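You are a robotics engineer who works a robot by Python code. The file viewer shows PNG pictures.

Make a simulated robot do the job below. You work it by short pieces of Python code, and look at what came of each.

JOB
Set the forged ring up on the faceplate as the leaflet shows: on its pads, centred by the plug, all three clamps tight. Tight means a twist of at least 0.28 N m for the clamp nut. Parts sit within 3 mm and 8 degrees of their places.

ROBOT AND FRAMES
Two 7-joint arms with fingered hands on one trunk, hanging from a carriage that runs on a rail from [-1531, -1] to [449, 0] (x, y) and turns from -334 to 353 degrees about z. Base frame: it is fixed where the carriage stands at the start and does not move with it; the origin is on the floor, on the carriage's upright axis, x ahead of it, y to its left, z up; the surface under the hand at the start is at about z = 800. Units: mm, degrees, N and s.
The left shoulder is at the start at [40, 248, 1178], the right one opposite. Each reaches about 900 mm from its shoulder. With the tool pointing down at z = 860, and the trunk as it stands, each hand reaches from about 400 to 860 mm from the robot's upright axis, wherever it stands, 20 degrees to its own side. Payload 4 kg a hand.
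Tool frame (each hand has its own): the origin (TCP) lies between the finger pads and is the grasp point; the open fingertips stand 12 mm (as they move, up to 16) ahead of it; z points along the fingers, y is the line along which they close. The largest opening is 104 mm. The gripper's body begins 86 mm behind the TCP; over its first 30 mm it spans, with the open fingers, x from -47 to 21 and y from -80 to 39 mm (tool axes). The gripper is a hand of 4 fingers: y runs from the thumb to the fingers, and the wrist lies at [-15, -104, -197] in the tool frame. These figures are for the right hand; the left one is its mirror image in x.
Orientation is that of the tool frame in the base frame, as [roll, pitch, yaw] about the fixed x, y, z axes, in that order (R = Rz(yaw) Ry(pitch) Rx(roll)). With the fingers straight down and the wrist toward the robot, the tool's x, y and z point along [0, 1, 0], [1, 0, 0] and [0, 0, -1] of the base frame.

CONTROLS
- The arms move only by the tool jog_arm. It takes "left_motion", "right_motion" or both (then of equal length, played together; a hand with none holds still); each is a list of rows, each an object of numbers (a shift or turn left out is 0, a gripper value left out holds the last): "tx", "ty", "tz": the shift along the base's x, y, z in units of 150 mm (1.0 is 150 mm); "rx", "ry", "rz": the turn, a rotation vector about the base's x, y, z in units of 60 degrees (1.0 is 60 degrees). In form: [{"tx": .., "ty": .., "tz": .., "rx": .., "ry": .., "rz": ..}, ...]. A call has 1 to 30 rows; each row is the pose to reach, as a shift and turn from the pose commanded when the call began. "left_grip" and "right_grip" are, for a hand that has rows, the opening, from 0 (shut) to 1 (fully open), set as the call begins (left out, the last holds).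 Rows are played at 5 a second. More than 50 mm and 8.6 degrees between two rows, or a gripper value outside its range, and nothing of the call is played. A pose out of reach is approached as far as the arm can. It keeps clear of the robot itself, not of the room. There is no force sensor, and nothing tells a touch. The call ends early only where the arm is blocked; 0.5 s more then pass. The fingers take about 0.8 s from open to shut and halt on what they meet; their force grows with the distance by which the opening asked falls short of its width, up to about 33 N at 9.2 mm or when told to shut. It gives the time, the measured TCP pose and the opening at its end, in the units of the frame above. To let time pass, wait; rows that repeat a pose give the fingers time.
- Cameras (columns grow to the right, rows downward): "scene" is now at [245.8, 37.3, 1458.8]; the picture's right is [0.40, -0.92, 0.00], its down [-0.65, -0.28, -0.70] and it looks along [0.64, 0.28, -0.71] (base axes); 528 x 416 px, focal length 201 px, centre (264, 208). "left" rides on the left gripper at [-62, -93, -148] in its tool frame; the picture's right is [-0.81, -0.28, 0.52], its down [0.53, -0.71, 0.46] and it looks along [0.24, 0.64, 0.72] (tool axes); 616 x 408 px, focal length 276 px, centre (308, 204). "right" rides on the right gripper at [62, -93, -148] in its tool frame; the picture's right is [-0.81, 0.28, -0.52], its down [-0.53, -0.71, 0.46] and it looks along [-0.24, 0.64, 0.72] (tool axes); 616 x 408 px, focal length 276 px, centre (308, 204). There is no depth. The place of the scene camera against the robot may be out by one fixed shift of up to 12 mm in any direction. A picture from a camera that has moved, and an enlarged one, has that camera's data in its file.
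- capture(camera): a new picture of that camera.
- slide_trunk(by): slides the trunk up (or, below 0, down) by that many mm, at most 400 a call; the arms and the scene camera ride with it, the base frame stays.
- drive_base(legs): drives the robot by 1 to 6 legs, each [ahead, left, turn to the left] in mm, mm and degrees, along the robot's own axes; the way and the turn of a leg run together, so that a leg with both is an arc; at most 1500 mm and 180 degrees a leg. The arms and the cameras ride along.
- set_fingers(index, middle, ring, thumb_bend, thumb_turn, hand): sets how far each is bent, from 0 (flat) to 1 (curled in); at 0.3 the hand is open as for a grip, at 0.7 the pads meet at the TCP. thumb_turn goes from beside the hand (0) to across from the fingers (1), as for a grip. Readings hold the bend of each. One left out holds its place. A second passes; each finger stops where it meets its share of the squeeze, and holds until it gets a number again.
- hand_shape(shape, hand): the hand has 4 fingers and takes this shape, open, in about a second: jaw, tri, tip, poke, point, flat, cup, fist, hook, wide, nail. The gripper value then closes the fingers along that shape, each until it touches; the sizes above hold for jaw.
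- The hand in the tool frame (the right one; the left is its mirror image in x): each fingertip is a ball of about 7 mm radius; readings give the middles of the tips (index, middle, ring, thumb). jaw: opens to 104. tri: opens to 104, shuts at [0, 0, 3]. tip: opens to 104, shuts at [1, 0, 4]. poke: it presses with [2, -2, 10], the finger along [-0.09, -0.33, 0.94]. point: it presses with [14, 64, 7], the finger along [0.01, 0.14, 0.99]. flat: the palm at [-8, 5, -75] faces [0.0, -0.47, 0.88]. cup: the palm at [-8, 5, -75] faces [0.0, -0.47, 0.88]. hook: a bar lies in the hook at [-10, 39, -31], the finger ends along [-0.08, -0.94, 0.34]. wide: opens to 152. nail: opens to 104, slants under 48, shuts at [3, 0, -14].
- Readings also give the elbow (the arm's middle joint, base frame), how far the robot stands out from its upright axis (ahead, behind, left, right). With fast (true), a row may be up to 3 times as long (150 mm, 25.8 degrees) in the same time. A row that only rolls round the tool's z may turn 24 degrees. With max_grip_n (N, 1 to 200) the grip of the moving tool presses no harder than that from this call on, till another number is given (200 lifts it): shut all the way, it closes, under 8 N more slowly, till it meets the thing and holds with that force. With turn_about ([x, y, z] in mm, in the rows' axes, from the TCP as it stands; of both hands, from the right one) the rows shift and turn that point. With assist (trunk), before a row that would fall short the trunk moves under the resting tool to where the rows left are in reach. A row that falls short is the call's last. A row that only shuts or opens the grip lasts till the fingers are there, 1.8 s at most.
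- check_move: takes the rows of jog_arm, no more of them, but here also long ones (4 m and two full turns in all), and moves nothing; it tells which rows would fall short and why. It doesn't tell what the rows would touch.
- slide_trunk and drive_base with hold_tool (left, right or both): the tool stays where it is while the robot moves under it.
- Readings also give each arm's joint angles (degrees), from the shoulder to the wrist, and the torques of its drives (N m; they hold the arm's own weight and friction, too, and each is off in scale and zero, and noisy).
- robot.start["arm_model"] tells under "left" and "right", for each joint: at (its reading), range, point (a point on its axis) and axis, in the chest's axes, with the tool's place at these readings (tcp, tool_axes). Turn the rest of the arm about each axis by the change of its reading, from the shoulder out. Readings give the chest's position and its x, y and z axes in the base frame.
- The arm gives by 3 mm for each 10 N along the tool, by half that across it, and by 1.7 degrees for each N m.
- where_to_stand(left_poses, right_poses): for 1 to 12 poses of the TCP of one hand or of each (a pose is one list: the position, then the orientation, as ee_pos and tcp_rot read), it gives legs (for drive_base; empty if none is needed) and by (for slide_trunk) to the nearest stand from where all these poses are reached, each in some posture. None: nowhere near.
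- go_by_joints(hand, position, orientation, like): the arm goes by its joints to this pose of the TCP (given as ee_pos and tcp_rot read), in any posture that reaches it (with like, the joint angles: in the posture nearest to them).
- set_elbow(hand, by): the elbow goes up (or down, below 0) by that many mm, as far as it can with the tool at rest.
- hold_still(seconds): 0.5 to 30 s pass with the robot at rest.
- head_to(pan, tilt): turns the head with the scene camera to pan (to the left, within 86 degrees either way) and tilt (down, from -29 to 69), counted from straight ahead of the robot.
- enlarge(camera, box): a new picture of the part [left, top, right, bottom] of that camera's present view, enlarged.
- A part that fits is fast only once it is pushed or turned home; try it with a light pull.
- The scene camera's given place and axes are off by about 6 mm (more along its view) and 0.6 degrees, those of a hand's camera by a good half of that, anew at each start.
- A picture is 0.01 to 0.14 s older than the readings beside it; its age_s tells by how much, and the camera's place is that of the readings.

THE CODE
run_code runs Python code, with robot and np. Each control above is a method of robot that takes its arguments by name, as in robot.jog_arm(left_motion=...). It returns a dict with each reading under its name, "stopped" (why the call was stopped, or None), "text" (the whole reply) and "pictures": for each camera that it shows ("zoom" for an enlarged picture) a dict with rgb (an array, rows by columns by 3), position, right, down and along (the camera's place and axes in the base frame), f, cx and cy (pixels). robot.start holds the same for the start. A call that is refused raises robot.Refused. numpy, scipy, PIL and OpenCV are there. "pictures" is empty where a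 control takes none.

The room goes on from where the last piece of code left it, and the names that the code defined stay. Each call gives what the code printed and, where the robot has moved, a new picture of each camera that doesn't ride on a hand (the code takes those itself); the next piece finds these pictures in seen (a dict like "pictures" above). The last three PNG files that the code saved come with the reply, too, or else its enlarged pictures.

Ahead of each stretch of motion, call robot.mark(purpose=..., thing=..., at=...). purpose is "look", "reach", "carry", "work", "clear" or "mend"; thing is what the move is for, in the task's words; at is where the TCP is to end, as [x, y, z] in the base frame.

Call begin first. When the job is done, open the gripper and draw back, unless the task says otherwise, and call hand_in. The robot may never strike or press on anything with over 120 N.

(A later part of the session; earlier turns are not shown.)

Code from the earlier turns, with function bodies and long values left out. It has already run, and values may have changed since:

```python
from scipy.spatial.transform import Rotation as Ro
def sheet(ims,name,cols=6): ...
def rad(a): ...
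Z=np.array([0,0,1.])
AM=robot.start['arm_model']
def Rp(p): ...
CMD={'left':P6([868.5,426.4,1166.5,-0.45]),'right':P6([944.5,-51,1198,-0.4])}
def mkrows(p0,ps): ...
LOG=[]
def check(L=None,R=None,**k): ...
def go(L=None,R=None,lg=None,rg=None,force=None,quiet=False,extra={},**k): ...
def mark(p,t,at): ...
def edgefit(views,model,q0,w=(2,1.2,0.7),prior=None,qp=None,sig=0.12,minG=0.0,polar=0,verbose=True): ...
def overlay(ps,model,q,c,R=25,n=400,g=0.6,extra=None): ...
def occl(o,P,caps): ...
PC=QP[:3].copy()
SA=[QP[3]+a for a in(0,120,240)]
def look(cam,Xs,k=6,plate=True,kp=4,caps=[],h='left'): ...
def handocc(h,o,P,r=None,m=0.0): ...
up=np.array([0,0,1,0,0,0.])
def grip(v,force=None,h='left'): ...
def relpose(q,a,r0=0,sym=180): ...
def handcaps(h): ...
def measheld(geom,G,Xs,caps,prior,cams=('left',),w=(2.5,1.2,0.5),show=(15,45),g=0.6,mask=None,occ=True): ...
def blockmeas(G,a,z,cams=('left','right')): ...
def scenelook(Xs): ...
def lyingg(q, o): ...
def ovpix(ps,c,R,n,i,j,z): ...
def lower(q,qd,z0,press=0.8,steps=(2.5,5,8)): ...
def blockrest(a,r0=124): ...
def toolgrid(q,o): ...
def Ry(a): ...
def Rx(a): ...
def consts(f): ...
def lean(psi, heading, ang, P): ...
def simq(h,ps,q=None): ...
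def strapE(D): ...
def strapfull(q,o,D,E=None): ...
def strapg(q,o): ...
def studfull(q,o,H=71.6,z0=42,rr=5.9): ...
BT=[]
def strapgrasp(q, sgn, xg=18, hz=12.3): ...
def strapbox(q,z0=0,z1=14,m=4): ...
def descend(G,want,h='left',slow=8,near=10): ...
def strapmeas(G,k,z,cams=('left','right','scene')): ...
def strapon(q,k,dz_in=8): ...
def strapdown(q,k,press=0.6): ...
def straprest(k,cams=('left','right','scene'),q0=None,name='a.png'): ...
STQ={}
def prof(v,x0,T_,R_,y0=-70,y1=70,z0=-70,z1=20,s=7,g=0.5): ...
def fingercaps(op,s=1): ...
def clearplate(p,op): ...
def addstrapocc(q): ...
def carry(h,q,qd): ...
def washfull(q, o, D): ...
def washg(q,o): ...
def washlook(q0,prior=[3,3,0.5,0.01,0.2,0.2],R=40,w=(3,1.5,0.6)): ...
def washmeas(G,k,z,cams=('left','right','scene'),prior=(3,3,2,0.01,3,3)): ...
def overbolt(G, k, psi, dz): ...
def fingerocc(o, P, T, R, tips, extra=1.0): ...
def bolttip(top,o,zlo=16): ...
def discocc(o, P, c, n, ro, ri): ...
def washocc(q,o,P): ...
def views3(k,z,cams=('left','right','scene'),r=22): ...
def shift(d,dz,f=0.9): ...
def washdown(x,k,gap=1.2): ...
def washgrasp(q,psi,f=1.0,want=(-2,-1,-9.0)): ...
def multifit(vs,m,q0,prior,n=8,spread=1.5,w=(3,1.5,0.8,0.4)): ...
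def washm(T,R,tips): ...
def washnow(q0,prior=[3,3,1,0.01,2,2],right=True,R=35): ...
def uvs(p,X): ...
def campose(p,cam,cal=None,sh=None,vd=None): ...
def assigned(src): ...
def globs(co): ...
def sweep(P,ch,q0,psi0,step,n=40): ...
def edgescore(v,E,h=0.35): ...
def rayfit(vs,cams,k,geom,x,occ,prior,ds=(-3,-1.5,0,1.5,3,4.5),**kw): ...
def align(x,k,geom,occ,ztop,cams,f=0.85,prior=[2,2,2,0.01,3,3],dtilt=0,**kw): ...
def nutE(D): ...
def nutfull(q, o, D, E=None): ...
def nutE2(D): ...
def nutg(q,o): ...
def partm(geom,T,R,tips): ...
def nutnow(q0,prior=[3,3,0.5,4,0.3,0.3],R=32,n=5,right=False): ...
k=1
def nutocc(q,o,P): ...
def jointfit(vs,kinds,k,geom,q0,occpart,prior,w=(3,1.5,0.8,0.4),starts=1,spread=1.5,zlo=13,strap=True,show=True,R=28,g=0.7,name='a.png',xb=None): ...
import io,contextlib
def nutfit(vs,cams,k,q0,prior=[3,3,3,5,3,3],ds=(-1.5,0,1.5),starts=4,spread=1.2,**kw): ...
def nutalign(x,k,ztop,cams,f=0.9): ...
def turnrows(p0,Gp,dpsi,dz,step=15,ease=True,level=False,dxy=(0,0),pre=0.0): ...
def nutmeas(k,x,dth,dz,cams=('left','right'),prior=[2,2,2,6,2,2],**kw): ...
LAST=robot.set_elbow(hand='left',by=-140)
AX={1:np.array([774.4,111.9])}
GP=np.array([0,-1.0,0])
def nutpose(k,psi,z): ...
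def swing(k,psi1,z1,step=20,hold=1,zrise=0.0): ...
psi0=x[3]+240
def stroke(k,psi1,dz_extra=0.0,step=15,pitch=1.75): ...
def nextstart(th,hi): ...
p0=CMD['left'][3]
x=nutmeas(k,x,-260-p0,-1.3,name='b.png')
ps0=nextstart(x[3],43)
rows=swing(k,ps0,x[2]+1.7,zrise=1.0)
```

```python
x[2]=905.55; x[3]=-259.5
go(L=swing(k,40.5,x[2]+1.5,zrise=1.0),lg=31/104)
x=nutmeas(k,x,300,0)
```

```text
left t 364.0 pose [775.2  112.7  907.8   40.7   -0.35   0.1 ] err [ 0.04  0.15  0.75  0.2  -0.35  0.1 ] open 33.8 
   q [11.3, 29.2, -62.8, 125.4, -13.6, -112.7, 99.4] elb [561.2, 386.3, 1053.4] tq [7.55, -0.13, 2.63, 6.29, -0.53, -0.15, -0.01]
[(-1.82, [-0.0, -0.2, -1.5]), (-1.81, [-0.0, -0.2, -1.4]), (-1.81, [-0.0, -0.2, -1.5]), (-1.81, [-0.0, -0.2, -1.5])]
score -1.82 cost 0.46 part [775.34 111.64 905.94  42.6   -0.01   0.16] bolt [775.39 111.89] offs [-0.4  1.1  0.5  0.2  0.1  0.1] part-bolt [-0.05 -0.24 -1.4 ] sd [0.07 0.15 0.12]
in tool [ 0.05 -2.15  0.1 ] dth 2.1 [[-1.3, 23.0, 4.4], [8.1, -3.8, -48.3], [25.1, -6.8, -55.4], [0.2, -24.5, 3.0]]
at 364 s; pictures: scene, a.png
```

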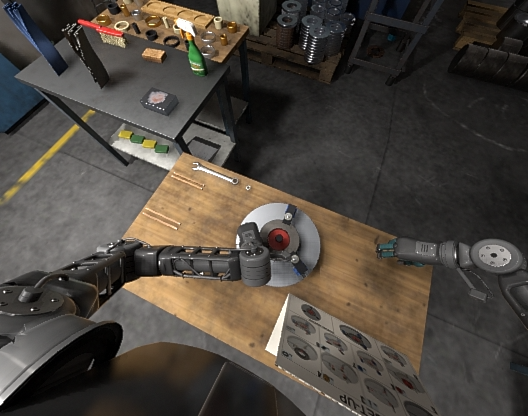

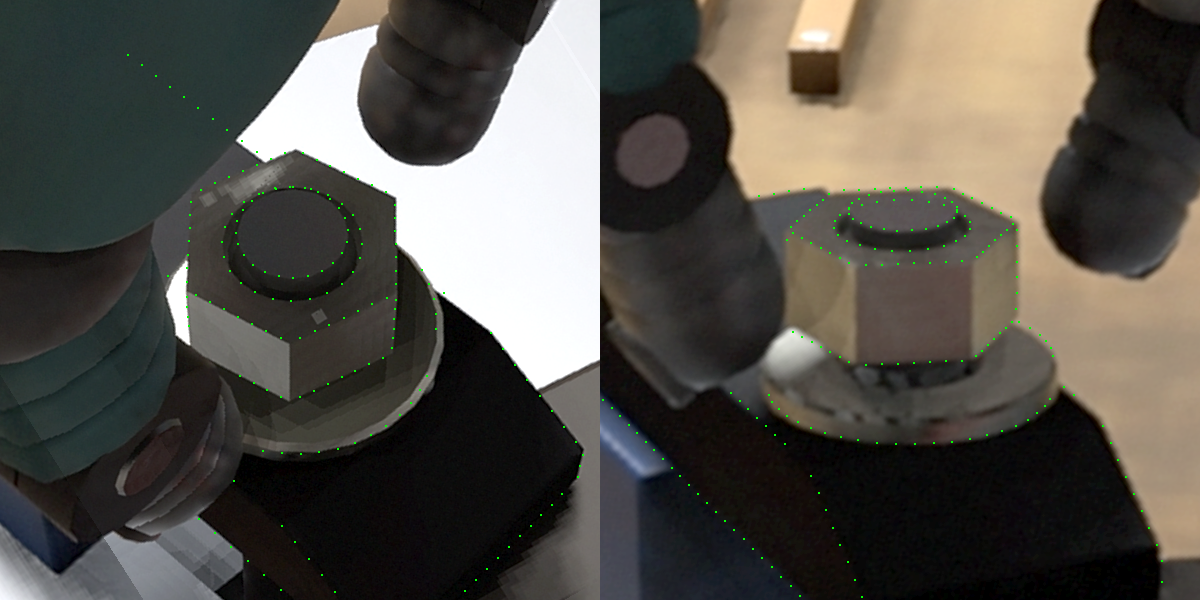

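```python
def cycle(k,x,psi_end,hi,ztool=1.8,force=8,**kw):
    p0=CMD['left'][3]
    grip(0,force)
    stroke(k,psi_end,**kw)
    tq=LAST['left_joint torques']
    x=x.copy(); d=psi_end-p0; x[2]+=d/360*1.75; x[3]=psi_end+1.5
    ps0=nextstart(x[3],hi)
    go(L=swing(k,ps0,x[2]+ztool,zrise=1.0),lg=31/104)
    return nutmeas(k,x,ps0-x[3],0)
x=cycle(k,x,-261,43,ztool=2.2)
```

```text
left t 365.3 pose [774.9  112.4  907.4   40.6   -0.21   0.09] err [-0.26 -0.15  0.35  0.1  -0.21  0.09] open 19.5 
   q [11.4, 29.2, -62.9, 125.4, -13.6, -112.7, 99.2] elb [561.2, 386.3, 1053.4] tq [6.63, 0.81, 2.94, 6.94, -0.68, 0.07, 0.1]
[[-1.1, 12.9, 2.9], [7.7, -3.6, -49.4], [25.2, -6.9, -57.2], [-0.2, -16.2, 2.2]]
left t 370.2 pose [ 773.2   112.3   905.   -261.     -0.23    0.17] err [-1.04 -0.59 -0.58  0.   -0.23  0.17] open 19.0 
   q [78.9, 18.1, -118.3, 108.1, 78.8, -99.7, -164.4] elb [789.8, 321.3, 1264.3] tq [15.5, 0.07, 5.89, 2.08, -0.01, -0.61, -0.01]
left t 374.9 pose [777.7  113.1  907.6   40.6   -0.29  -0.12] err [ 2.54  0.55  0.93  0.1  -0.29 -0.12] open 33.0 
   q [13.2, 30.0, -64.5, 125.3, -12.0, -112.8, 101.0] elb [564.7, 386.4, 1058.8] tq [7.99, 0.11, 3.17, 6.35, -0.69, -0.16, -0.01]
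[(-1.64, [0.1, 0.3, -3.0]), (-1.64, [0.1, 0.3, -3.0]), (-1.64, [0.1, 0.3, -3.0]), (-1.64, [0.1, 0.3, -3.0])]
score -1.64 cost 0.53 part [774.89 112.75 904.39  42.74   0.59   0.62] bolt [774.76 112.53] offs [-0.1  0.2  0.5  0.5  0.  -0.1] part-bolt [ 0.13  0.22 -2.95] sd [0.07 0.16 0.14]
in tool [ 1.38 -2.39  1.32] dth 2.2 [[-0.4, 21.7, 3.7], [8.8, -5.0, -47.2], [25.5, -7.4, -56.0], [-0.9, -22.7, 1.7]]
at 375 s; pictures: scene, a.png
```

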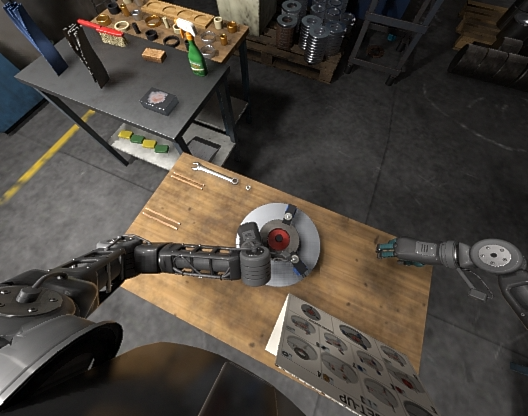

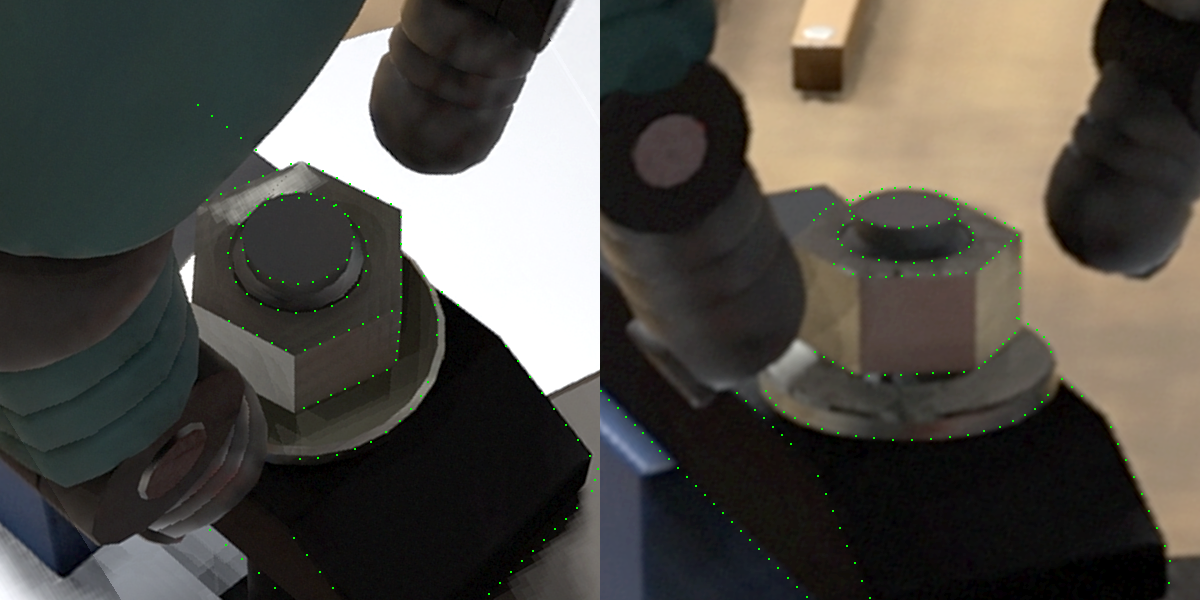

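```python
x=cycle(k,x,-261,43,ztool=2.5)
```

```text
left t 376.2 pose [777.3  113.3  907.4   40.2   -0.14   0.01] err [ 2.14  0.75  0.73 -0.3  -0.14  0.01] open 17.0 
   q [13.3, 30.0, -64.6, 125.3, -11.9, -113.0, 100.8] elb [564.7, 386.4, 1058.8] tq [7.01, 0.59, 3.39, 6.25, -0.7, -0.01, 0.07]
[[-1.7, 14.0, 3.5], [9.7, -4.3, -49.4], [25.5, -6.8, -56.8], [1.0, -15.4, 2.3]]
left t 381.1 pose [ 775.1   112.3   904.8  -260.9     0.02   -0.1 ] err [ 0.86 -0.59 -0.4   0.1   0.02 -0.1 ] open 16.0 
   q [76.9, 18.9, -116.6, 107.9, 77.1, -101.4, -164.6] elb [790.5, 323.1, 1259.0] tq [15.0, 0.51, 6.1, 1.93, 0.16, -0.69, -0.01]
left t 386.0 pose [775.6  112.6  905.7   40.5   -0.01  -0.14] err [ 0.44  0.05  0.27  0.   -0.01 -0.14] open 31.3 
   q [8.3, 27.7, -60.2, 125.1, -16.8, -111.8, 96.3] elb [547.3, 375.3, 1047.1] tq [6.79, 0.12, 2.67, 6.96, -0.44, -0.05, -0.04]
[(-1.63, [-0.1, 0.1, -4.5]), (-1.62, [-0.1, 0.1, -4.4]), (-1.62, [-0.1, 0.1, -4.4]), (-1.62, [-0.1, 0.1, -4.5])]
score -1.61 cost 0.53 part [774.87 112.52 902.88  43.39  -0.05   0.01] bolt [775.02 112.43] offs [-0.2  0.2  1.1  0.4  0.1 -0. ] part-bolt [-0.15  0.09 -4.46] sd [0.07 0.16 0.13]
in tool [ 0.51 -2.41  0.59] dth 2.9 [[-1.0, 21.9, 3.5], [7.7, -4.3, -48.4], [25.2, -7.0, -54.9], [0.2, -24.3, 3.3]]
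at 386 s; pictures: scene, a.png
```

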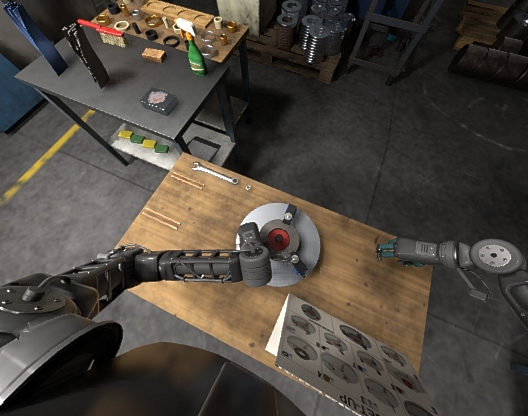

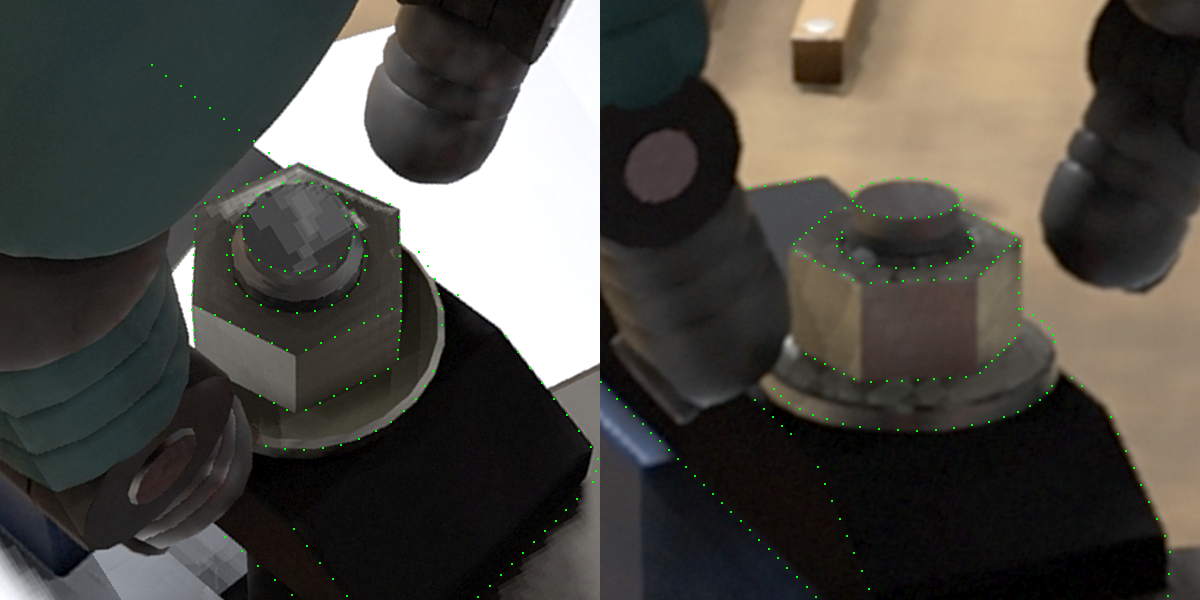

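```python
r=robot.capture(camera='left'); print([k_ for k_ in r if k_!='pictures']); print(r['text'][:600])
r=robot.check_move(left_motion=[{'tz':0.01}]); print(list(r))
```

```text
['stopped', 'text', 'taken']
taken
['stopped', 'text', 'every row is in reach', 'left fingertips at the last pose, as now bent (base frame)', 'pictures']
at 386 s; pictures: scene
```

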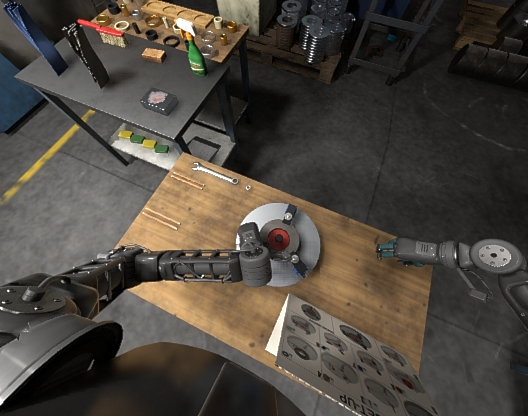

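```python
def linkframes(q):
    m=AM['left'];R=np.eye(3);t=np.zeros(3);F=[];pts=[];axs=[]
    for a0,p,ax,a in zip(m['at'],m['point'],m['axis'],q):
        p=np.array(p);ax=np.array(ax)/np.linalg.norm(ax);pts.append(R@p+t);axs.append(R@ax)
        r=Ro.from_rotvec(ax*np.radians(a-a0)).as_matrix();t=t+R@(p-r@p);R=R@r;F.append(R.copy())
    return F,np.array(pts)/1000,np.array(axs),(R@np.array(m['tcp'])+t)/1000
def gravreg(q,j):
    F,pts,axs,P=linkframes(q); g=np.array([0,0,-9.81]); row=[]
    for l in range(j,7):
        row+=[axs[j]@np.cross(F[l][:,i]*0.05,g) for i in range(3)]
        row.append(axs[j]@np.cross(pts[l]-pts[j],g))
    return np.array(row)
Qs=np.array([r['left_joint angles'] for c_,r in LOG]); Ts=np.array([r['left_joint torques'] for c_,r in LOG])
dQ=np.vstack([np.zeros(7),np.diff(Qs,axis=0)]); Sg=np.tanh(dQ/0.6)*(np.abs(dQ)>0.25)
GM=[]
for j in range(7):
    A=np.array([np.r_[gravreg(q_,j),1,s[j]] for q_,s in zip(Qs,Sg)]); w=np.ones(len(A))
    for it in range(12):
        c_=np.linalg.solve((A*w[:,None]).T@A+1e-3*np.eye(A.shape[1]),(A*w[:,None]).T@Ts[:,j]); e=Ts[:,j]-A@c_
        s=1.48*np.median(np.abs(e)); w=1/(1+(e/(2.4*s))**2)
    GM.append(c_); print(j+1,'sd',round(s,3),'zero',c_[-2].round(2),'fric',c_[-1].round(3))
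GS=np.array([0.55,0.55,0.35,0.35,0.09,0.09,0.05])
def resid(r):
    q_=np.array(r['left_joint angles']); return np.array(r['left_joint torques'])-np.array([np.r_[gravreg(q_,j),1,0]@GM[j] for j in range(7)])
def wrench(rs,show=True):
    rs=rs if isinstance(rs,list) else [rs]
    e=np.mean([resid(r) for r in rs],0); F,pts,axs,P=linkframes(rs[-1]['left_joint angles']); P=P+np.array([0,0,-0.005])
    J=np.c_[np.cross(axs,P-pts),axs]
    pr=np.array([6,6,8,0.06,0.06,2.0]); sg=GS*np.sqrt(0.35+0.65/len(rs))
    H=(J/sg[:,None]).T@(J/sg[:,None])+np.diag(1/pr**2); C=np.linalg.inv(H); w=C@(J/sg[:,None]).T@(e/sg)
    if show: print('resid',e.round(2),'F',w[:3].round(1),'Tz %.2f +- %.2f'%(w[5],np.sqrt(C[5,5])))
    return w
for c_,r in LOG[-12:]: wrench(r)
```

```text
1 sd 0.524 zero -0.82 fric 0.13
2 sd 0.507 zero -0.08 fric -0.048
3 sd 0.394 zero 0.07 fric -0.042
4 sd 0.344 zero 0.12 fric 0.017
5 sd 0.11 zero -0.0 fric -0.016
6 sd 0.092 zero -0.23 fric -0.004
7 sd 0.052 zero 0.01 fric -0.005
resid [-0.87  0.4  -0.51 -0.65  0.31  0.17 -0.03] F [ 0.2 -0.3 -3.3] Tz -0.00 +- 0.07
resid [-0.07  0.37 -0.4  -0.4  -0.22  0.16 -0.13] F [ 0.6  0.1 -2. ] Tz -0.13 +- 0.06
resid [ 0.43 -0.62 -0.28 -0.4  -0.04 -0.06 -0.09] F [ 0.3  0.2 -0.6] Tz -0.08 +- 0.07
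resid [-0.56  0.11 -0.09  0.05  0.04  0.04 -0.07] F [-0.2  0.  -0.2] Tz -0.08 +- 0.07
resid [ 0.06 -0.1  -0.14 -0.3  -0.17  0.19 -0.01] F [ 0.6 -0.3 -1.4] Tz -0.01 +- 0.06
resid [ 0.6  -0.29 -0.53 -0.44  0.1  -0.08 -0.07] F [-0.3  0.2 -0.6] Tz -0.05 +- 0.07
resid [-0.33  0.65 -0.23  0.21 -0.05  0.14  0.04] F [ 0.3 -0.3 -0.3] Tz 0.01 +- 0.07
resid [ 0.63  0.71 -0.29  0.19 -0.12  0.04 -0.07] F [ 0.4  0.2 -0.5] Tz -0.09 +- 0.06
resid [ 0.79 -0.16 -0.16 -0.3  -0.06 -0.07 -0.07] F [ 0.2  0.5 -0. ] Tz -0.07 +- 0.07
resid [-0.2   0.32  0.05 -0.4  -0.07  0.08  0.01] F [ 0.9  0.2 -1.2] Tz -0.01 +- 0.07
resid [ 0.24  1.21 -0.11 -0.12  0.05 -0.04 -0.07] F [-0.   0.6 -0.3] Tz -0.04 +- 0.07
resid [ 0.22  0.17 -0.22  0.1   0.2  -0.01 -0.1 ] F [-0.6 -0.1 -0. ] Tz -0.09 +- 0.07
at 386 s; pictures: none, as the robot has not moved
```

```python
def strapcheck(k,cams=('left','right'),name='c.png'):
    qq=STQ[k].copy(); P=qq[:3]; top=BT[k]
    caps=[(P-rad(SA[k])*14+Z*7,P+rad(SA[k])*40+Z*7,22)]; vs=[]
    with contextlib.redirect_stdout(io.StringIO()):
      for cam in cams:
        if cam=='left': vs.append(look('left',strapbox(qq),5,kp=3,caps=caps))
        elif cam=='right': vs.append(look('right',strapbox(qq),6,h='right',kp=4,caps=caps+handcaps('left')))
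        else: vs.append(scenelook(strapbox(qq)))
    T,Rr=CMD['left'][:3],Rp(CMD['left']); tips=LAST['left_fingertips']; O=[np.array(v[0]['position']) for v in vs]; cache={}
    def m(x,o):
        i=int(np.argmin([np.linalg.norm(p-o) for p in O])); S=strapg(np.r_[x[:2],PC[2]+40,x[2],0,0],o)
        if i not in cache:
            w=np.r_[top[:2],PC[2]+57]
            cache[i]=fingerocc(o,S[0],T,Rr,tips)&(handocc('left',o,S[0]) if cams[i]!='right' else True)&occl(o,S[0],[(w+Z*4,w+Z*8,12)])&~discocc(o,S[0],w,Z*1.,14.5,0)&~discocc(o,S[0],w-Z*2.8,Z*1.,14.5,0)
        return S[0]+x[3+3*i:6+3*i],S[1],S[2],S[3]&cache[i]
    x=edgefit(vs,m,np.r_[qq[:2],qq[3],np.zeros(3*len(vs))],w=(2.5,1.5,0.8,0.4),prior=np.r_[2,2,5,np.repeat([{'left':0.8,'right':0.2,'scene':0.3}[c] for c in cams],3)],verbose=False)
    q=np.r_[x[:2],PC[2]+40,x[2],0,0]; relpose(q,SA[k],sym=360); print('cost %.2f'%edgefit.cost)
    sheet([overlay(v,m,x,q[:3]+Z*7+rad(SA[k])*10,55,500,0.5) for v in vs],name)
    return q
STQ[k]=strapcheck(k)
grip(0,25)
stroke(k,-60,0.6,step=13)
wrench(LAST)
x=nutmeas(k,x,-100,-0.5)
```

```text
r 88.00 side 0.26 z 40.00 dth -0.3 lean_r 0.0 lean_t 0.0
cost 0.69
left t 387.5 pose [775.5  112.8  905.3   40.5    0.14  -0.01] err [ 0.34  0.25 -0.13 -0.    0.14 -0.01] open 12.3 
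   q [8.3, 27.7, -60.2, 125.0, -16.8, -111.8, 96.2] elb [547.3, 375.3, 1047.1] tq [6.97, -0.52, 2.48, 6.84, -0.61, -0.04, 0.03]
[[-1.3, 12.4, 3.2], [8.2, -3.2, -52.9], [25.3, -6.8, -60.7], [0.2, -16.3, 3.2]]
left t 390.5 pose [775.6  110.1  905.5  -59.9    0.27  -0.07] err [ 0.7  -0.93 -0.04  0.1   0.27 -0.07] open 11.8 
   q [33.3, 61.4, -76.0, 128.7, 38.0, -42.1, 13.6] elb [590.8, 518.2, 1193.7] tq [9.13, 4.96, 6.36, 6.5, 0.04, 0.99, 0.13]
resid [ 0.45 -0.1   0.69  1.35  0.06  0.33  0.07] F [-0.7  0.1  3.5] Tz 0.03 +- 0.07
[(-1.85, [0.1, -0.3, -4.8]), (-1.85, [0.2, -0.3, -4.9]), (-1.85, [0.1, -0.3, -4.9]), (-1.82, [-0.1, -0.1, -4.4])]
score -1.84 cost 0.58 part [775.07 112.83 902.74 -57.54   0.4    1.11] bolt [775.07 113.03] offs [-0.3 -0.2  0.2 -0.1 -0.  -0.1] part-bolt [ 0.01 -0.2  -4.59] sd [0.11 0.12 0.15]
in tool [ 0.42 -1.98  1.54] dth 2.5 [[-1.3, 12.4, 3.2], [8.7, -1.7, -59.2], [26.4, -4.2, -65.9], [0.2, -16.3, 3.2]]
at 391 s; pictures: scene, c.png, a.png
```

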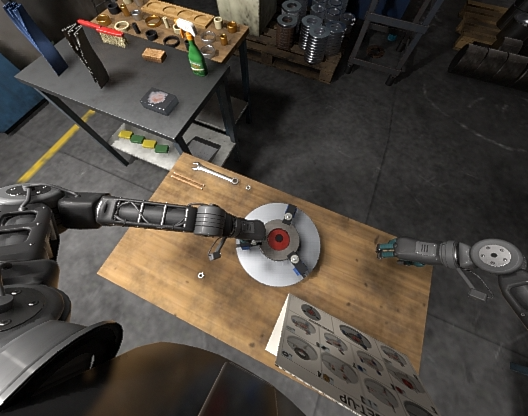

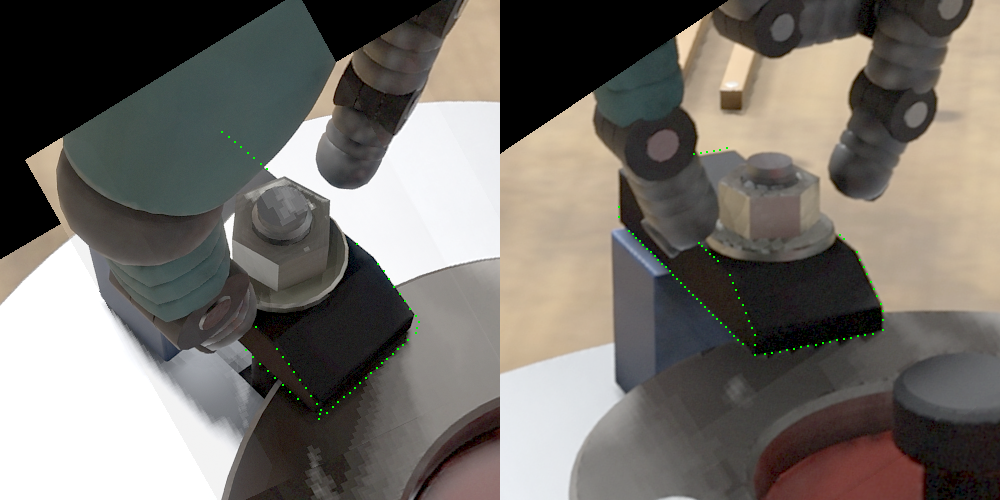

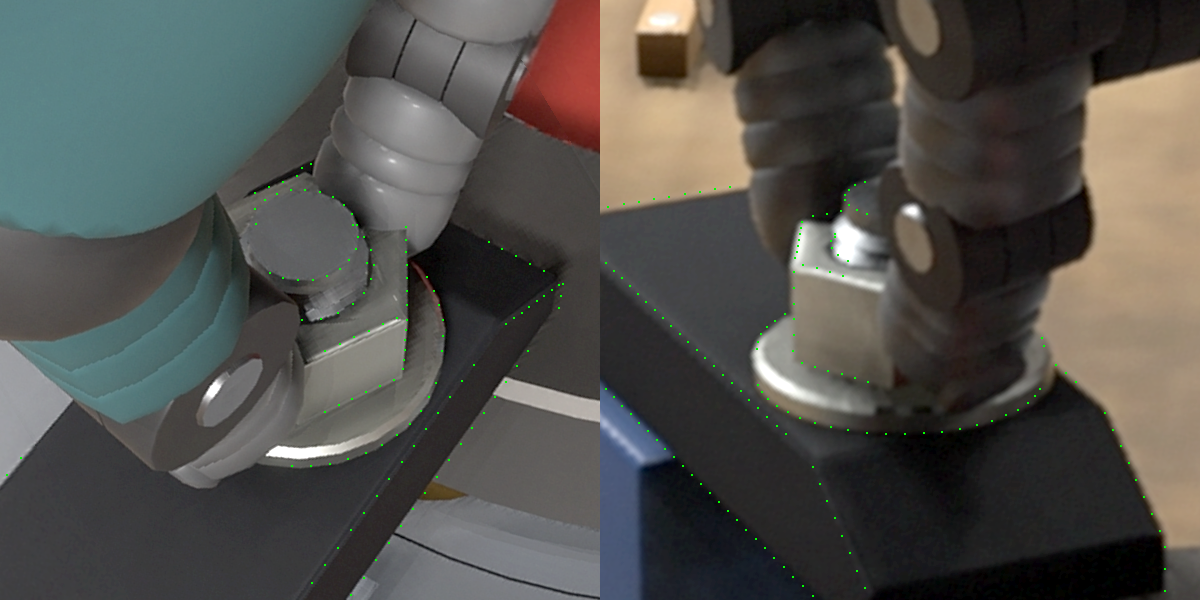

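```python
def twist(k,dpsi,dz=0.0,step=8.4):
    c=CMD['left'].copy(); n=int(np.ceil(abs(dpsi)/step)); A0=c[:3]+Rp(c)@GP; out=[]
    for f in np.arange(1,n+1)/n:
        p=np.r_[0,0,0,c[3]+dpsi*f,0,0]; p[:3]=A0+Z*dz*f-Rp(p)@GP; out.append(p)
    r=go(L=np.array(out),quiet=True)
    print('psi',round(CMD['left'][3],1),'err',np.round(np.array(r['left_ee_pos'])-CMD['left'][:3],1),round((r['left_tcp_rot'][2]-90-CMD['left'][3]+180)%360-180,2),'open',r['left_opening'],r['left_fingertips'][0],r['left_fingertips'][3])
    return wrench(r)
for i in range(4):
    w=twist(k,-25,-0.7 if i==0 else -0.1)
    if w[5]<-0.2: break
x=nutmeas(k,x,CMD['left'][3]+2.5-x[3],-0.3,prior=[2,2,2,10,2,2])
```

```text
psi -85.0 err [ 0.8 -0.6  0.8] -0.1 open 11.8 [-1.3, 12.4, 3.2] [0.2, -16.3, 3.2]
resid [ 1.31 -0.64  1.25  1.2   0.3   0.14 -0.05] F [-0.7  0.8  5.1] Tz -0.14 +- 0.07
psi -110.0 err [-0.4  1.3 -1.2] 0.1 open 11.8 [-1.3, 12.4, 3.2] [-0.1, -16.6, 2.2]
resid [-0.26  0.72  0.38  0.32  0.09  0.01 -0.06] F [-0.1  0.3  1.1] Tz -0.06 +- 0.07
psi -135.0 err [-0.2  0.6 -1.1] -0.1 open 11.8 [-1.3, 12.4, 3.2] [-0.1, -16.6, 2.2]
resid [ 0.56  0.23  0.04 -0.11 -0.12 -0.08  0.03] F [0.3 0.8 0.4] Tz 0.02 +- 0.06
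psi -160.0 err [ 0.3 -0.2 -1. ] 0.0 open 11.8 [-1.3, 12.4, 3.2] [-0.8, -15.2, 2.2]
resid [-0.02  0.11  0.12 -0.22 -0.07 -0.03 -0.06] F [ 0.3  0.2 -0. ] Tz -0.06 +- 0.06
[(-2.2, [0.1, 0.3, -5.4]), (-2.19, [-0.1, 0.1, -5.7]), (-2.19, [-0.0, 0.2, -5.5]), (-2.19, [-0.0, 0.3, -5.5])]
score -2.19 cost 0.55 part [ 775.95  112.99  901.93 -159.72    1.02    0.1 ] bolt [775.9  112.72] offs [-0.8  0.1 -0.7 -0.1 -0.   0. ] part-bolt [ 0.05  0.27 -5.41] sd [0.1  0.12 0.11]
in tool [ 0.35 -1.84  2.14] dth 0.3 [[-1.3, 12.4, 3.2], [8.7, -1.7, -59.2], [26.4, -4.2, -65.9], [-0.8, -15.2, 2.2]]
at 395 s; pictures: scene, a.png
```

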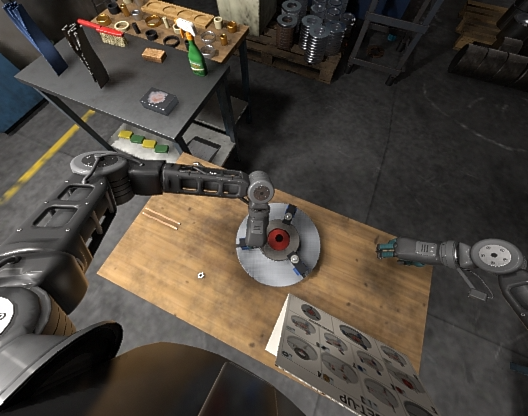

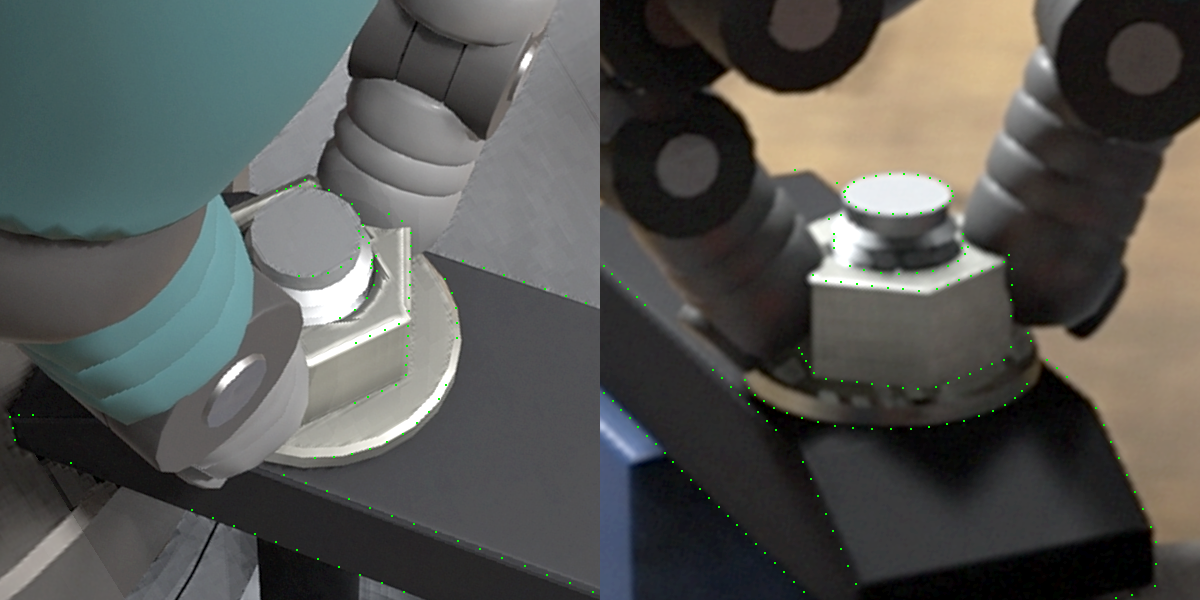

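```python
for i in range(4):
    w=twist(k,-20,-0.08)
    if w[5]<-0.2: break
x=nutmeas(k,x,CMD['left'][3]+2.5-x[3],-0.1,prior=[2,2,2,10,2,2])
```

```text
psi -180.0 err [ 0.   0.1 -1.1] -0.2 open 11.8 [-1.3, 12.4, 3.2] [-0.2, -15.6, 1.7]
resid [-0.07 -0.29  0.32 -0.28 -0.   -0.14 -0.06] F [0.2 0.3 0.6] Tz -0.08 +- 0.06
psi -200.0 err [-0.1  0.1 -1. ] -0.2 open 11.8 [-1.3, 12.4, 3.2] [-0.2, -15.6, 1.7]
resid [ 0.65 -0.23  0.05 -0.44 -0.08  0.   -0.02] F [0.6 0.  0.1] Tz -0.02 +- 0.06
psi -220.0 err [ 1.5  1.1 -0.1] -0.1 open 11.8 [-1.3, 12.4, 3.2] [-0.2, -15.6, 1.7]
resid [ 0.25  0.    0.37 -0.38 -0.11 -0.04 -0.04] F [0.7 0.  0.4] Tz -0.04 +- 0.06
psi -240.0 err [ 0.   1.6 -0.3] 0.0 open 11.8 [-1.3, 12.4, 3.2] [-0.2, -15.6, 1.7]
resid [ 0.24  0.17  0.03 -0.21  0.12  0.07 -0.02] F [-0.2 -0.2  0. ] Tz 0.03 +- 0.06
[(-1.95, [-0.3, 0.4, -5.5]), (-1.94, [-0.3, 0.4, -5.6]), (-1.94, [-0.3, 0.4, -5.6]), (-1.92, [-0.3, 0.3, -5.6])]
score -1.93 cost 0.70 part [ 775.28  113.86  901.87 -238.31    0.38   -3.18] bolt [775.49 113.53] offs [ 1.4 -0.5  1.1  0.1 -0.1 -0.2] part-bolt [-0.22  0.34 -5.47] sd [0.11 0.14 0.15]
in tool [ 0.14 -2.44  0.21] dth 1.7 [[-1.3, 12.4, 3.2], [8.7, -1.7, -59.2], [26.4, -4.2, -65.9], [-0.2, -15.6, 1.7]]
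at 399 s; pictures: scene, a.png
```

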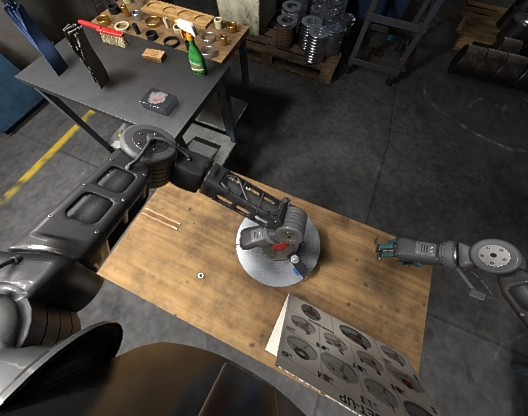

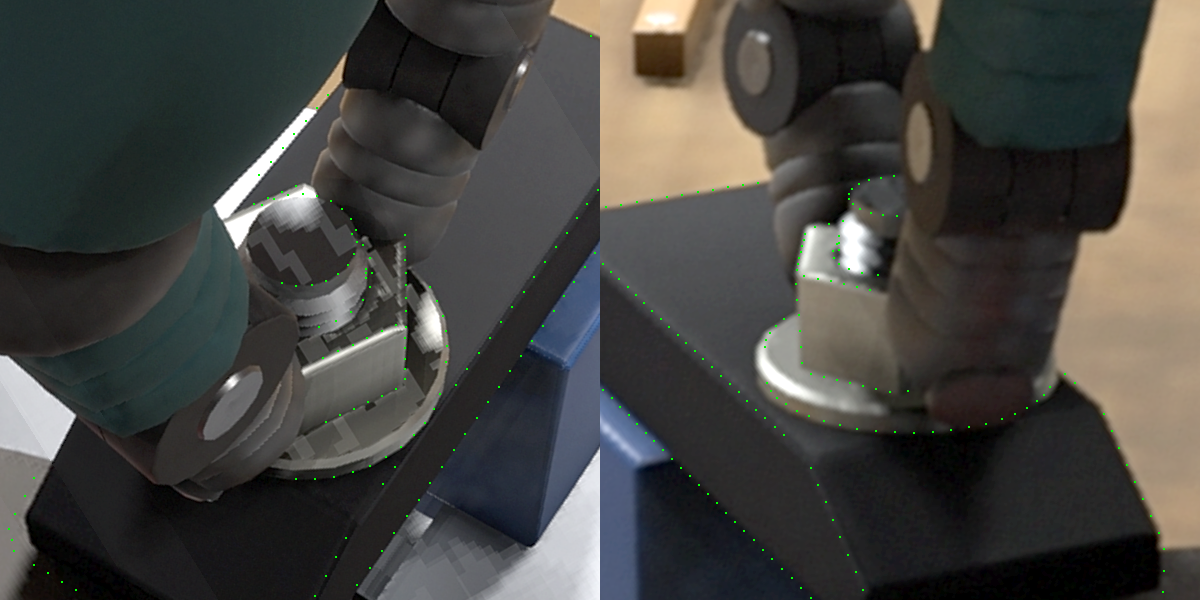

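```python
w=twist(k,-21,0.0)
x[3]=-259.5; x[2]=901.9
go(L=swing(k,41.5,904.4,zrise=1.0),lg=31/104,force=200)
x=nutmeas(k,x,301,0)
```

```text
psi -261.0 err [ 0.1  1.4 -0.3] 0.1 open 11.8 [-1.3, 12.4, 3.2] [-0.4, -14.2, 1.8]
resid [ 0.56  0.25  0.33  0.44  0.    0.23 -0.05] F [-0.1 -1.   0.3] Tz -0.02 +- 0.06
left t 405.1 pose [775.5  113.9  904.8   41.8   -0.07  -0.07] err [ 0.35  1.34  0.4   0.3  -0.07 -0.07] open 32.7 
   q [13.6, 29.7, -64.9, 124.6, -11.8, -113.5, 102.2] elb [568.7, 385.1, 1056.3] tq [7.33, 0.51, 3.13, 6.14, -0.5, -0.14, -0.02]
[(-1.67, [-0.1, -0.4, -5.5]), (-1.66, [-0.1, -0.4, -5.5]), (-1.66, [-0.1, -0.4, -5.5]), (-1.66, [-0.1, -0.4, -5.5])]
score -1.66 cost 0.49 part [775.45 113.21 901.81  41.98   0.75   0.39] bolt [775.58 113.5 ] offs [-0.3 -0.7  0.7  0.1 -0.  -0.2] part-bolt [-0.13 -0.29 -5.53] sd [0.07 0.16 0.14]
in tool [ 0.33 -2.52  1.51] dth 0.5 [[-0.1, 22.8, 4.1], [7.1, -4.7, -46.6], [25.1, -6.7, -55.8], [0.4, -24.1, 2.6]]
at 405 s; pictures: scene, a.png
```

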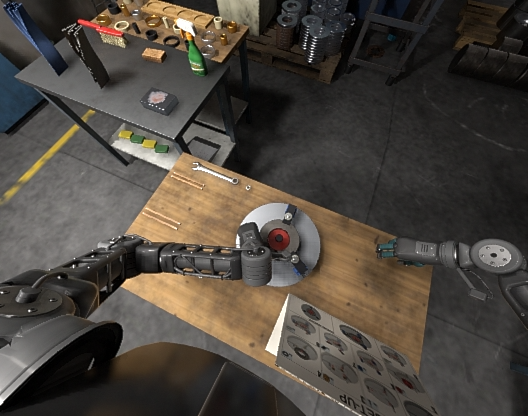

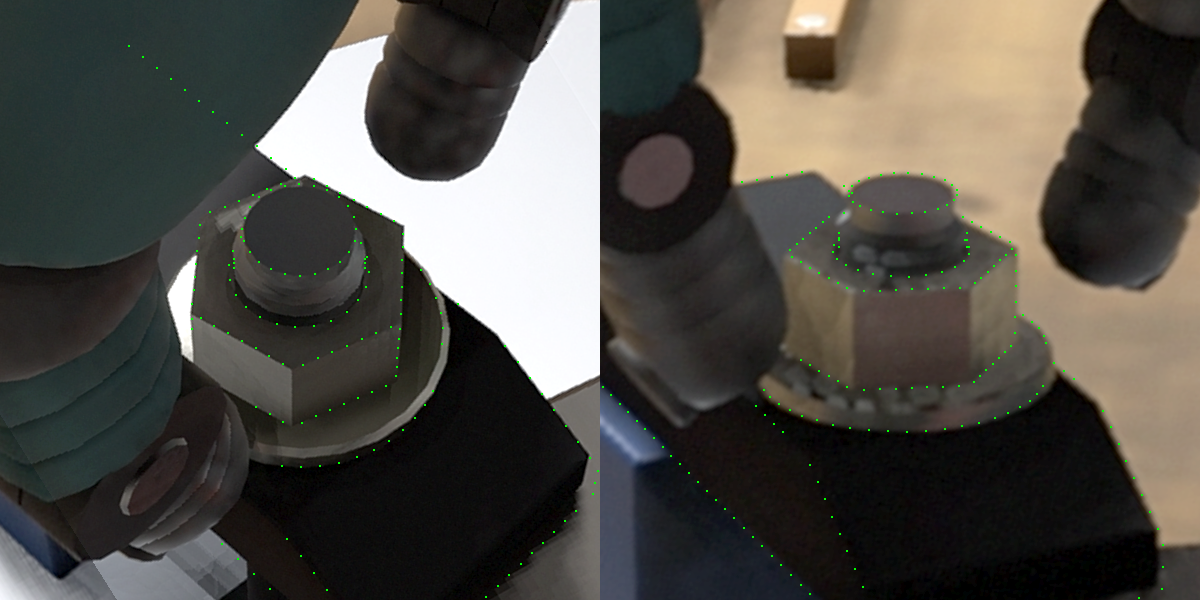

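```python
grip(0,25); wrench(LAST)
for i in range(7):
    w=twist(k,-25,-0.0)
    if w[5]<-0.2: break
x=nutmeas(k,x,CMD['left'][3]+2.5-x[3],0,prior=[2,2,2,12,2,2])
```

```text
left t 406.6 pose [775.7  112.9  902.6   41.6    0.07   0.07] err [ 0.55  0.34 -1.8   0.1   0.07  0.07] open 11.2 
   q [13.6, 29.7, -65.0, 124.5, -11.9, -113.5, 102.1] elb [568.7, 385.1, 1056.3] tq [7.49, -0.18, 3.41, 6.43, -0.75, -0.12, -0.01]
[[-1.1, 12.4, 4.3], [8.2, -4.2, -52.9], [24.9, -7.2, -61.3], [0.3, -14.9, 3.3]]
resid [ 0.22 -0.37  0.06 -0.2  -0.12 -0.01 -0.07] F [0.4 0.4 0.1] Tz -0.08 +- 0.07
psi 16.5 err [ 0.3  0.5 -1.9] -0.2 open 11.3 [-1.1, 12.4, 4.3] [-1.0, -15.1, 3.5]
resid [ 0.2   0.32  0.07  0.34  0.14  0.31 -0.07] F [ 0.1 -0.8 -0.2] Tz -0.13 +- 0.07
psi -8.5 err [ 0.5  0.9 -1.8] 0.1 open 11.2 [-1.1, 12.4, 4.3] [-1.7, -15.4, 3.4]
resid [-0.29 -0.78 -0.29  1.07  0.35  0.59  0.01] F [-1.1 -2.3  0.4] Tz -0.10 +- 0.07
psi -33.5 err [ 1.   1.7 -0.1] 0.1 open 10.9 [-1.1, 12.4, 4.3] [-1.7, -15.4, 3.4]
resid [-0.42 -1.47 -0.72  1.47  0.36  0.77 -0.02] F [-1.4 -3.   0.3] Tz -0.19 +- 0.07
psi -58.5 err [1.7 1.6 0.1] 0.3 open 11.0 [-1.1, 12.4, 4.3] [-3.8, -15.6, 3.1]
resid [-1.3  -1.9  -1.09  2.08  0.43  0.52  0.01] F [-2.5 -2.8  0.3] Tz -0.18 +- 0.07
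psi -83.5 err [-10.9  -2.5  -0.9] -0.2 open 9.2 [-3.3, 3.6, 1.4] [-5.4, -5.0, -0.5]
resid [ 6.17  2.18  4.97 -4.44 -1.81  1.16 -0.49] F [12.2  1.7  0.6] Tz -0.01 +- 0.07
psi -108.5 err [-4.8 -2.9  0.1] -0.4 open 1.1 [-0.7, 9.7, 4.0] [-8.4, 5.3, -0.5]
resid [ 2.29  3.15  1.98 -3.16 -1.41  0.39 -0.36] F [ 6.6  3.6 -1. ] Tz -0.08 +- 0.07
psi -133.5 err [-4.3 -3.5  0.3] -0.1 open 0.5 [-1.2, 7.7, 2.5] [-9.9, 8.5, -2.0]
resid [ 2.6   2.92  0.89 -2.78 -1.22 -0.59 -0.05] F [4.3 6.5 1.3] Tz -0.04 +- 0.07
[(-2.03, [-0.2, -0.0, -6.4]), (-2.01, [-0.2, 0.1, -6.3]), (-2.0, [0.1, 0.2, -6.1]), (-2.0, [-0.2, 0.3, -6.0])]
score -2.04 cost 0.61 part [ 775.44  112.4   901.09 -108.23    0.01   -2.54] bolt [775.65 112.34] offs [-0.2  0.4  0.1 -0.1  0.1  0.1] part-bolt [-0.21  0.06 -6.25] sd [0.06 0.09 0.1 ]
in tool [ 0.51 -7.82  2.29] dth 25.3 [[-1.2, 7.7, 2.5], [9.4, -3.4, -56.1], [25.8, -6.3, -63.8], [-9.9, 8.5, -2.0]]
at 414 s; pictures: scene, a.png
```

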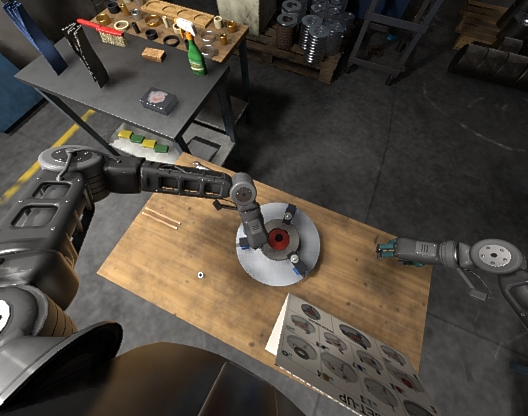

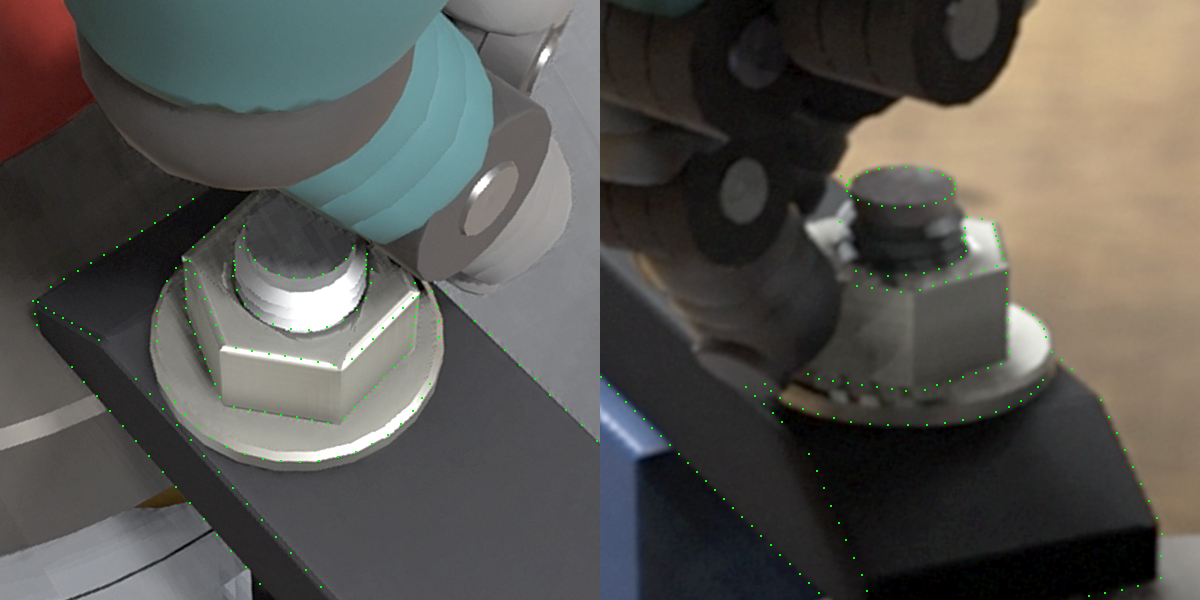

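```python
mark('mend','first nut',(CMD['left']+up*26)[:3])
c=CMD['left'].copy(); b=np.r_[-3,-3.5,0,0,0,0]
go(L=np.array([c+b*0.6+up*3,c+b+up*10,c+b+up*19,c+b+up*26]))
grip(34/104,200)
x=nutmeas(k,x,0,0,prior=[2,2,2,12,2,2])
STQ[k]=strapcheck(k,('left','right','scene'))
```

```text
left t 415.7 pose [ 770.5   109.3   930.6  -133.3     0.     -0.14] err [-0.21  1.63  0.2   0.2   0.   -0.14] open 0.6 
   q [61.5, 49.3, -91.9, 111.5, 101.1, -64.5, -80.2] elb [693.6, 473.7, 1228.1] tq [13.32, 2.43, 7.4, 2.95, 0.67, -0.05, 0.05]
left t 416.9 pose [ 770.5   109.3   930.2  -133.3     0.     -0.14] err [-0.21  1.63 -0.2   0.2   0.   -0.14] open 34.6 
   q [61.5, 49.3, -91.9, 111.5, 101.1, -64.6, -80.2] elb [693.6, 473.7, 1228.1] tq [13.31, 2.19, 6.87, 3.13, 0.57, 0.08, 0.04]
[[0.0, 24.2, 3.9], [8.1, -4.2, -48.1], [24.7, -6.5, -55.5], [-0.4, -25.0, 2.9]]
[(-2.17, [-0.1, -0.7, -6.0]), (-2.17, [-0.1, -0.6, -6.0]), (-2.16, [-0.1, -0.7, -5.9]), (-2.12, [-0.2, -1.3, -7.5])]
score -2.17 cost 0.60 part [ 775.66  112.64  901.29 -109.46   -0.81   -0.93] bolt [775.76 113.34] offs [-0.2  0.3 -0.3 -0.1 -0.  -0.1] part-bolt [-0.1  -0.7  -6.05] sd [0.07 0.09 0.1 ]
in tool [ 1.58 -6.76 28.36] dth 24.0 [[0.0, 24.2, 3.9], [8.1, -4.2, -48.1], [24.7, -6.5, -55.5], [-0.4, -25.0, 2.9]]
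r 88.22 side 0.18 z 40.00 dth 0.0 lean_r 0.0 lean_t 0.0
cost 0.53
at 417 s; pictures: scene, a.png, c.png
```

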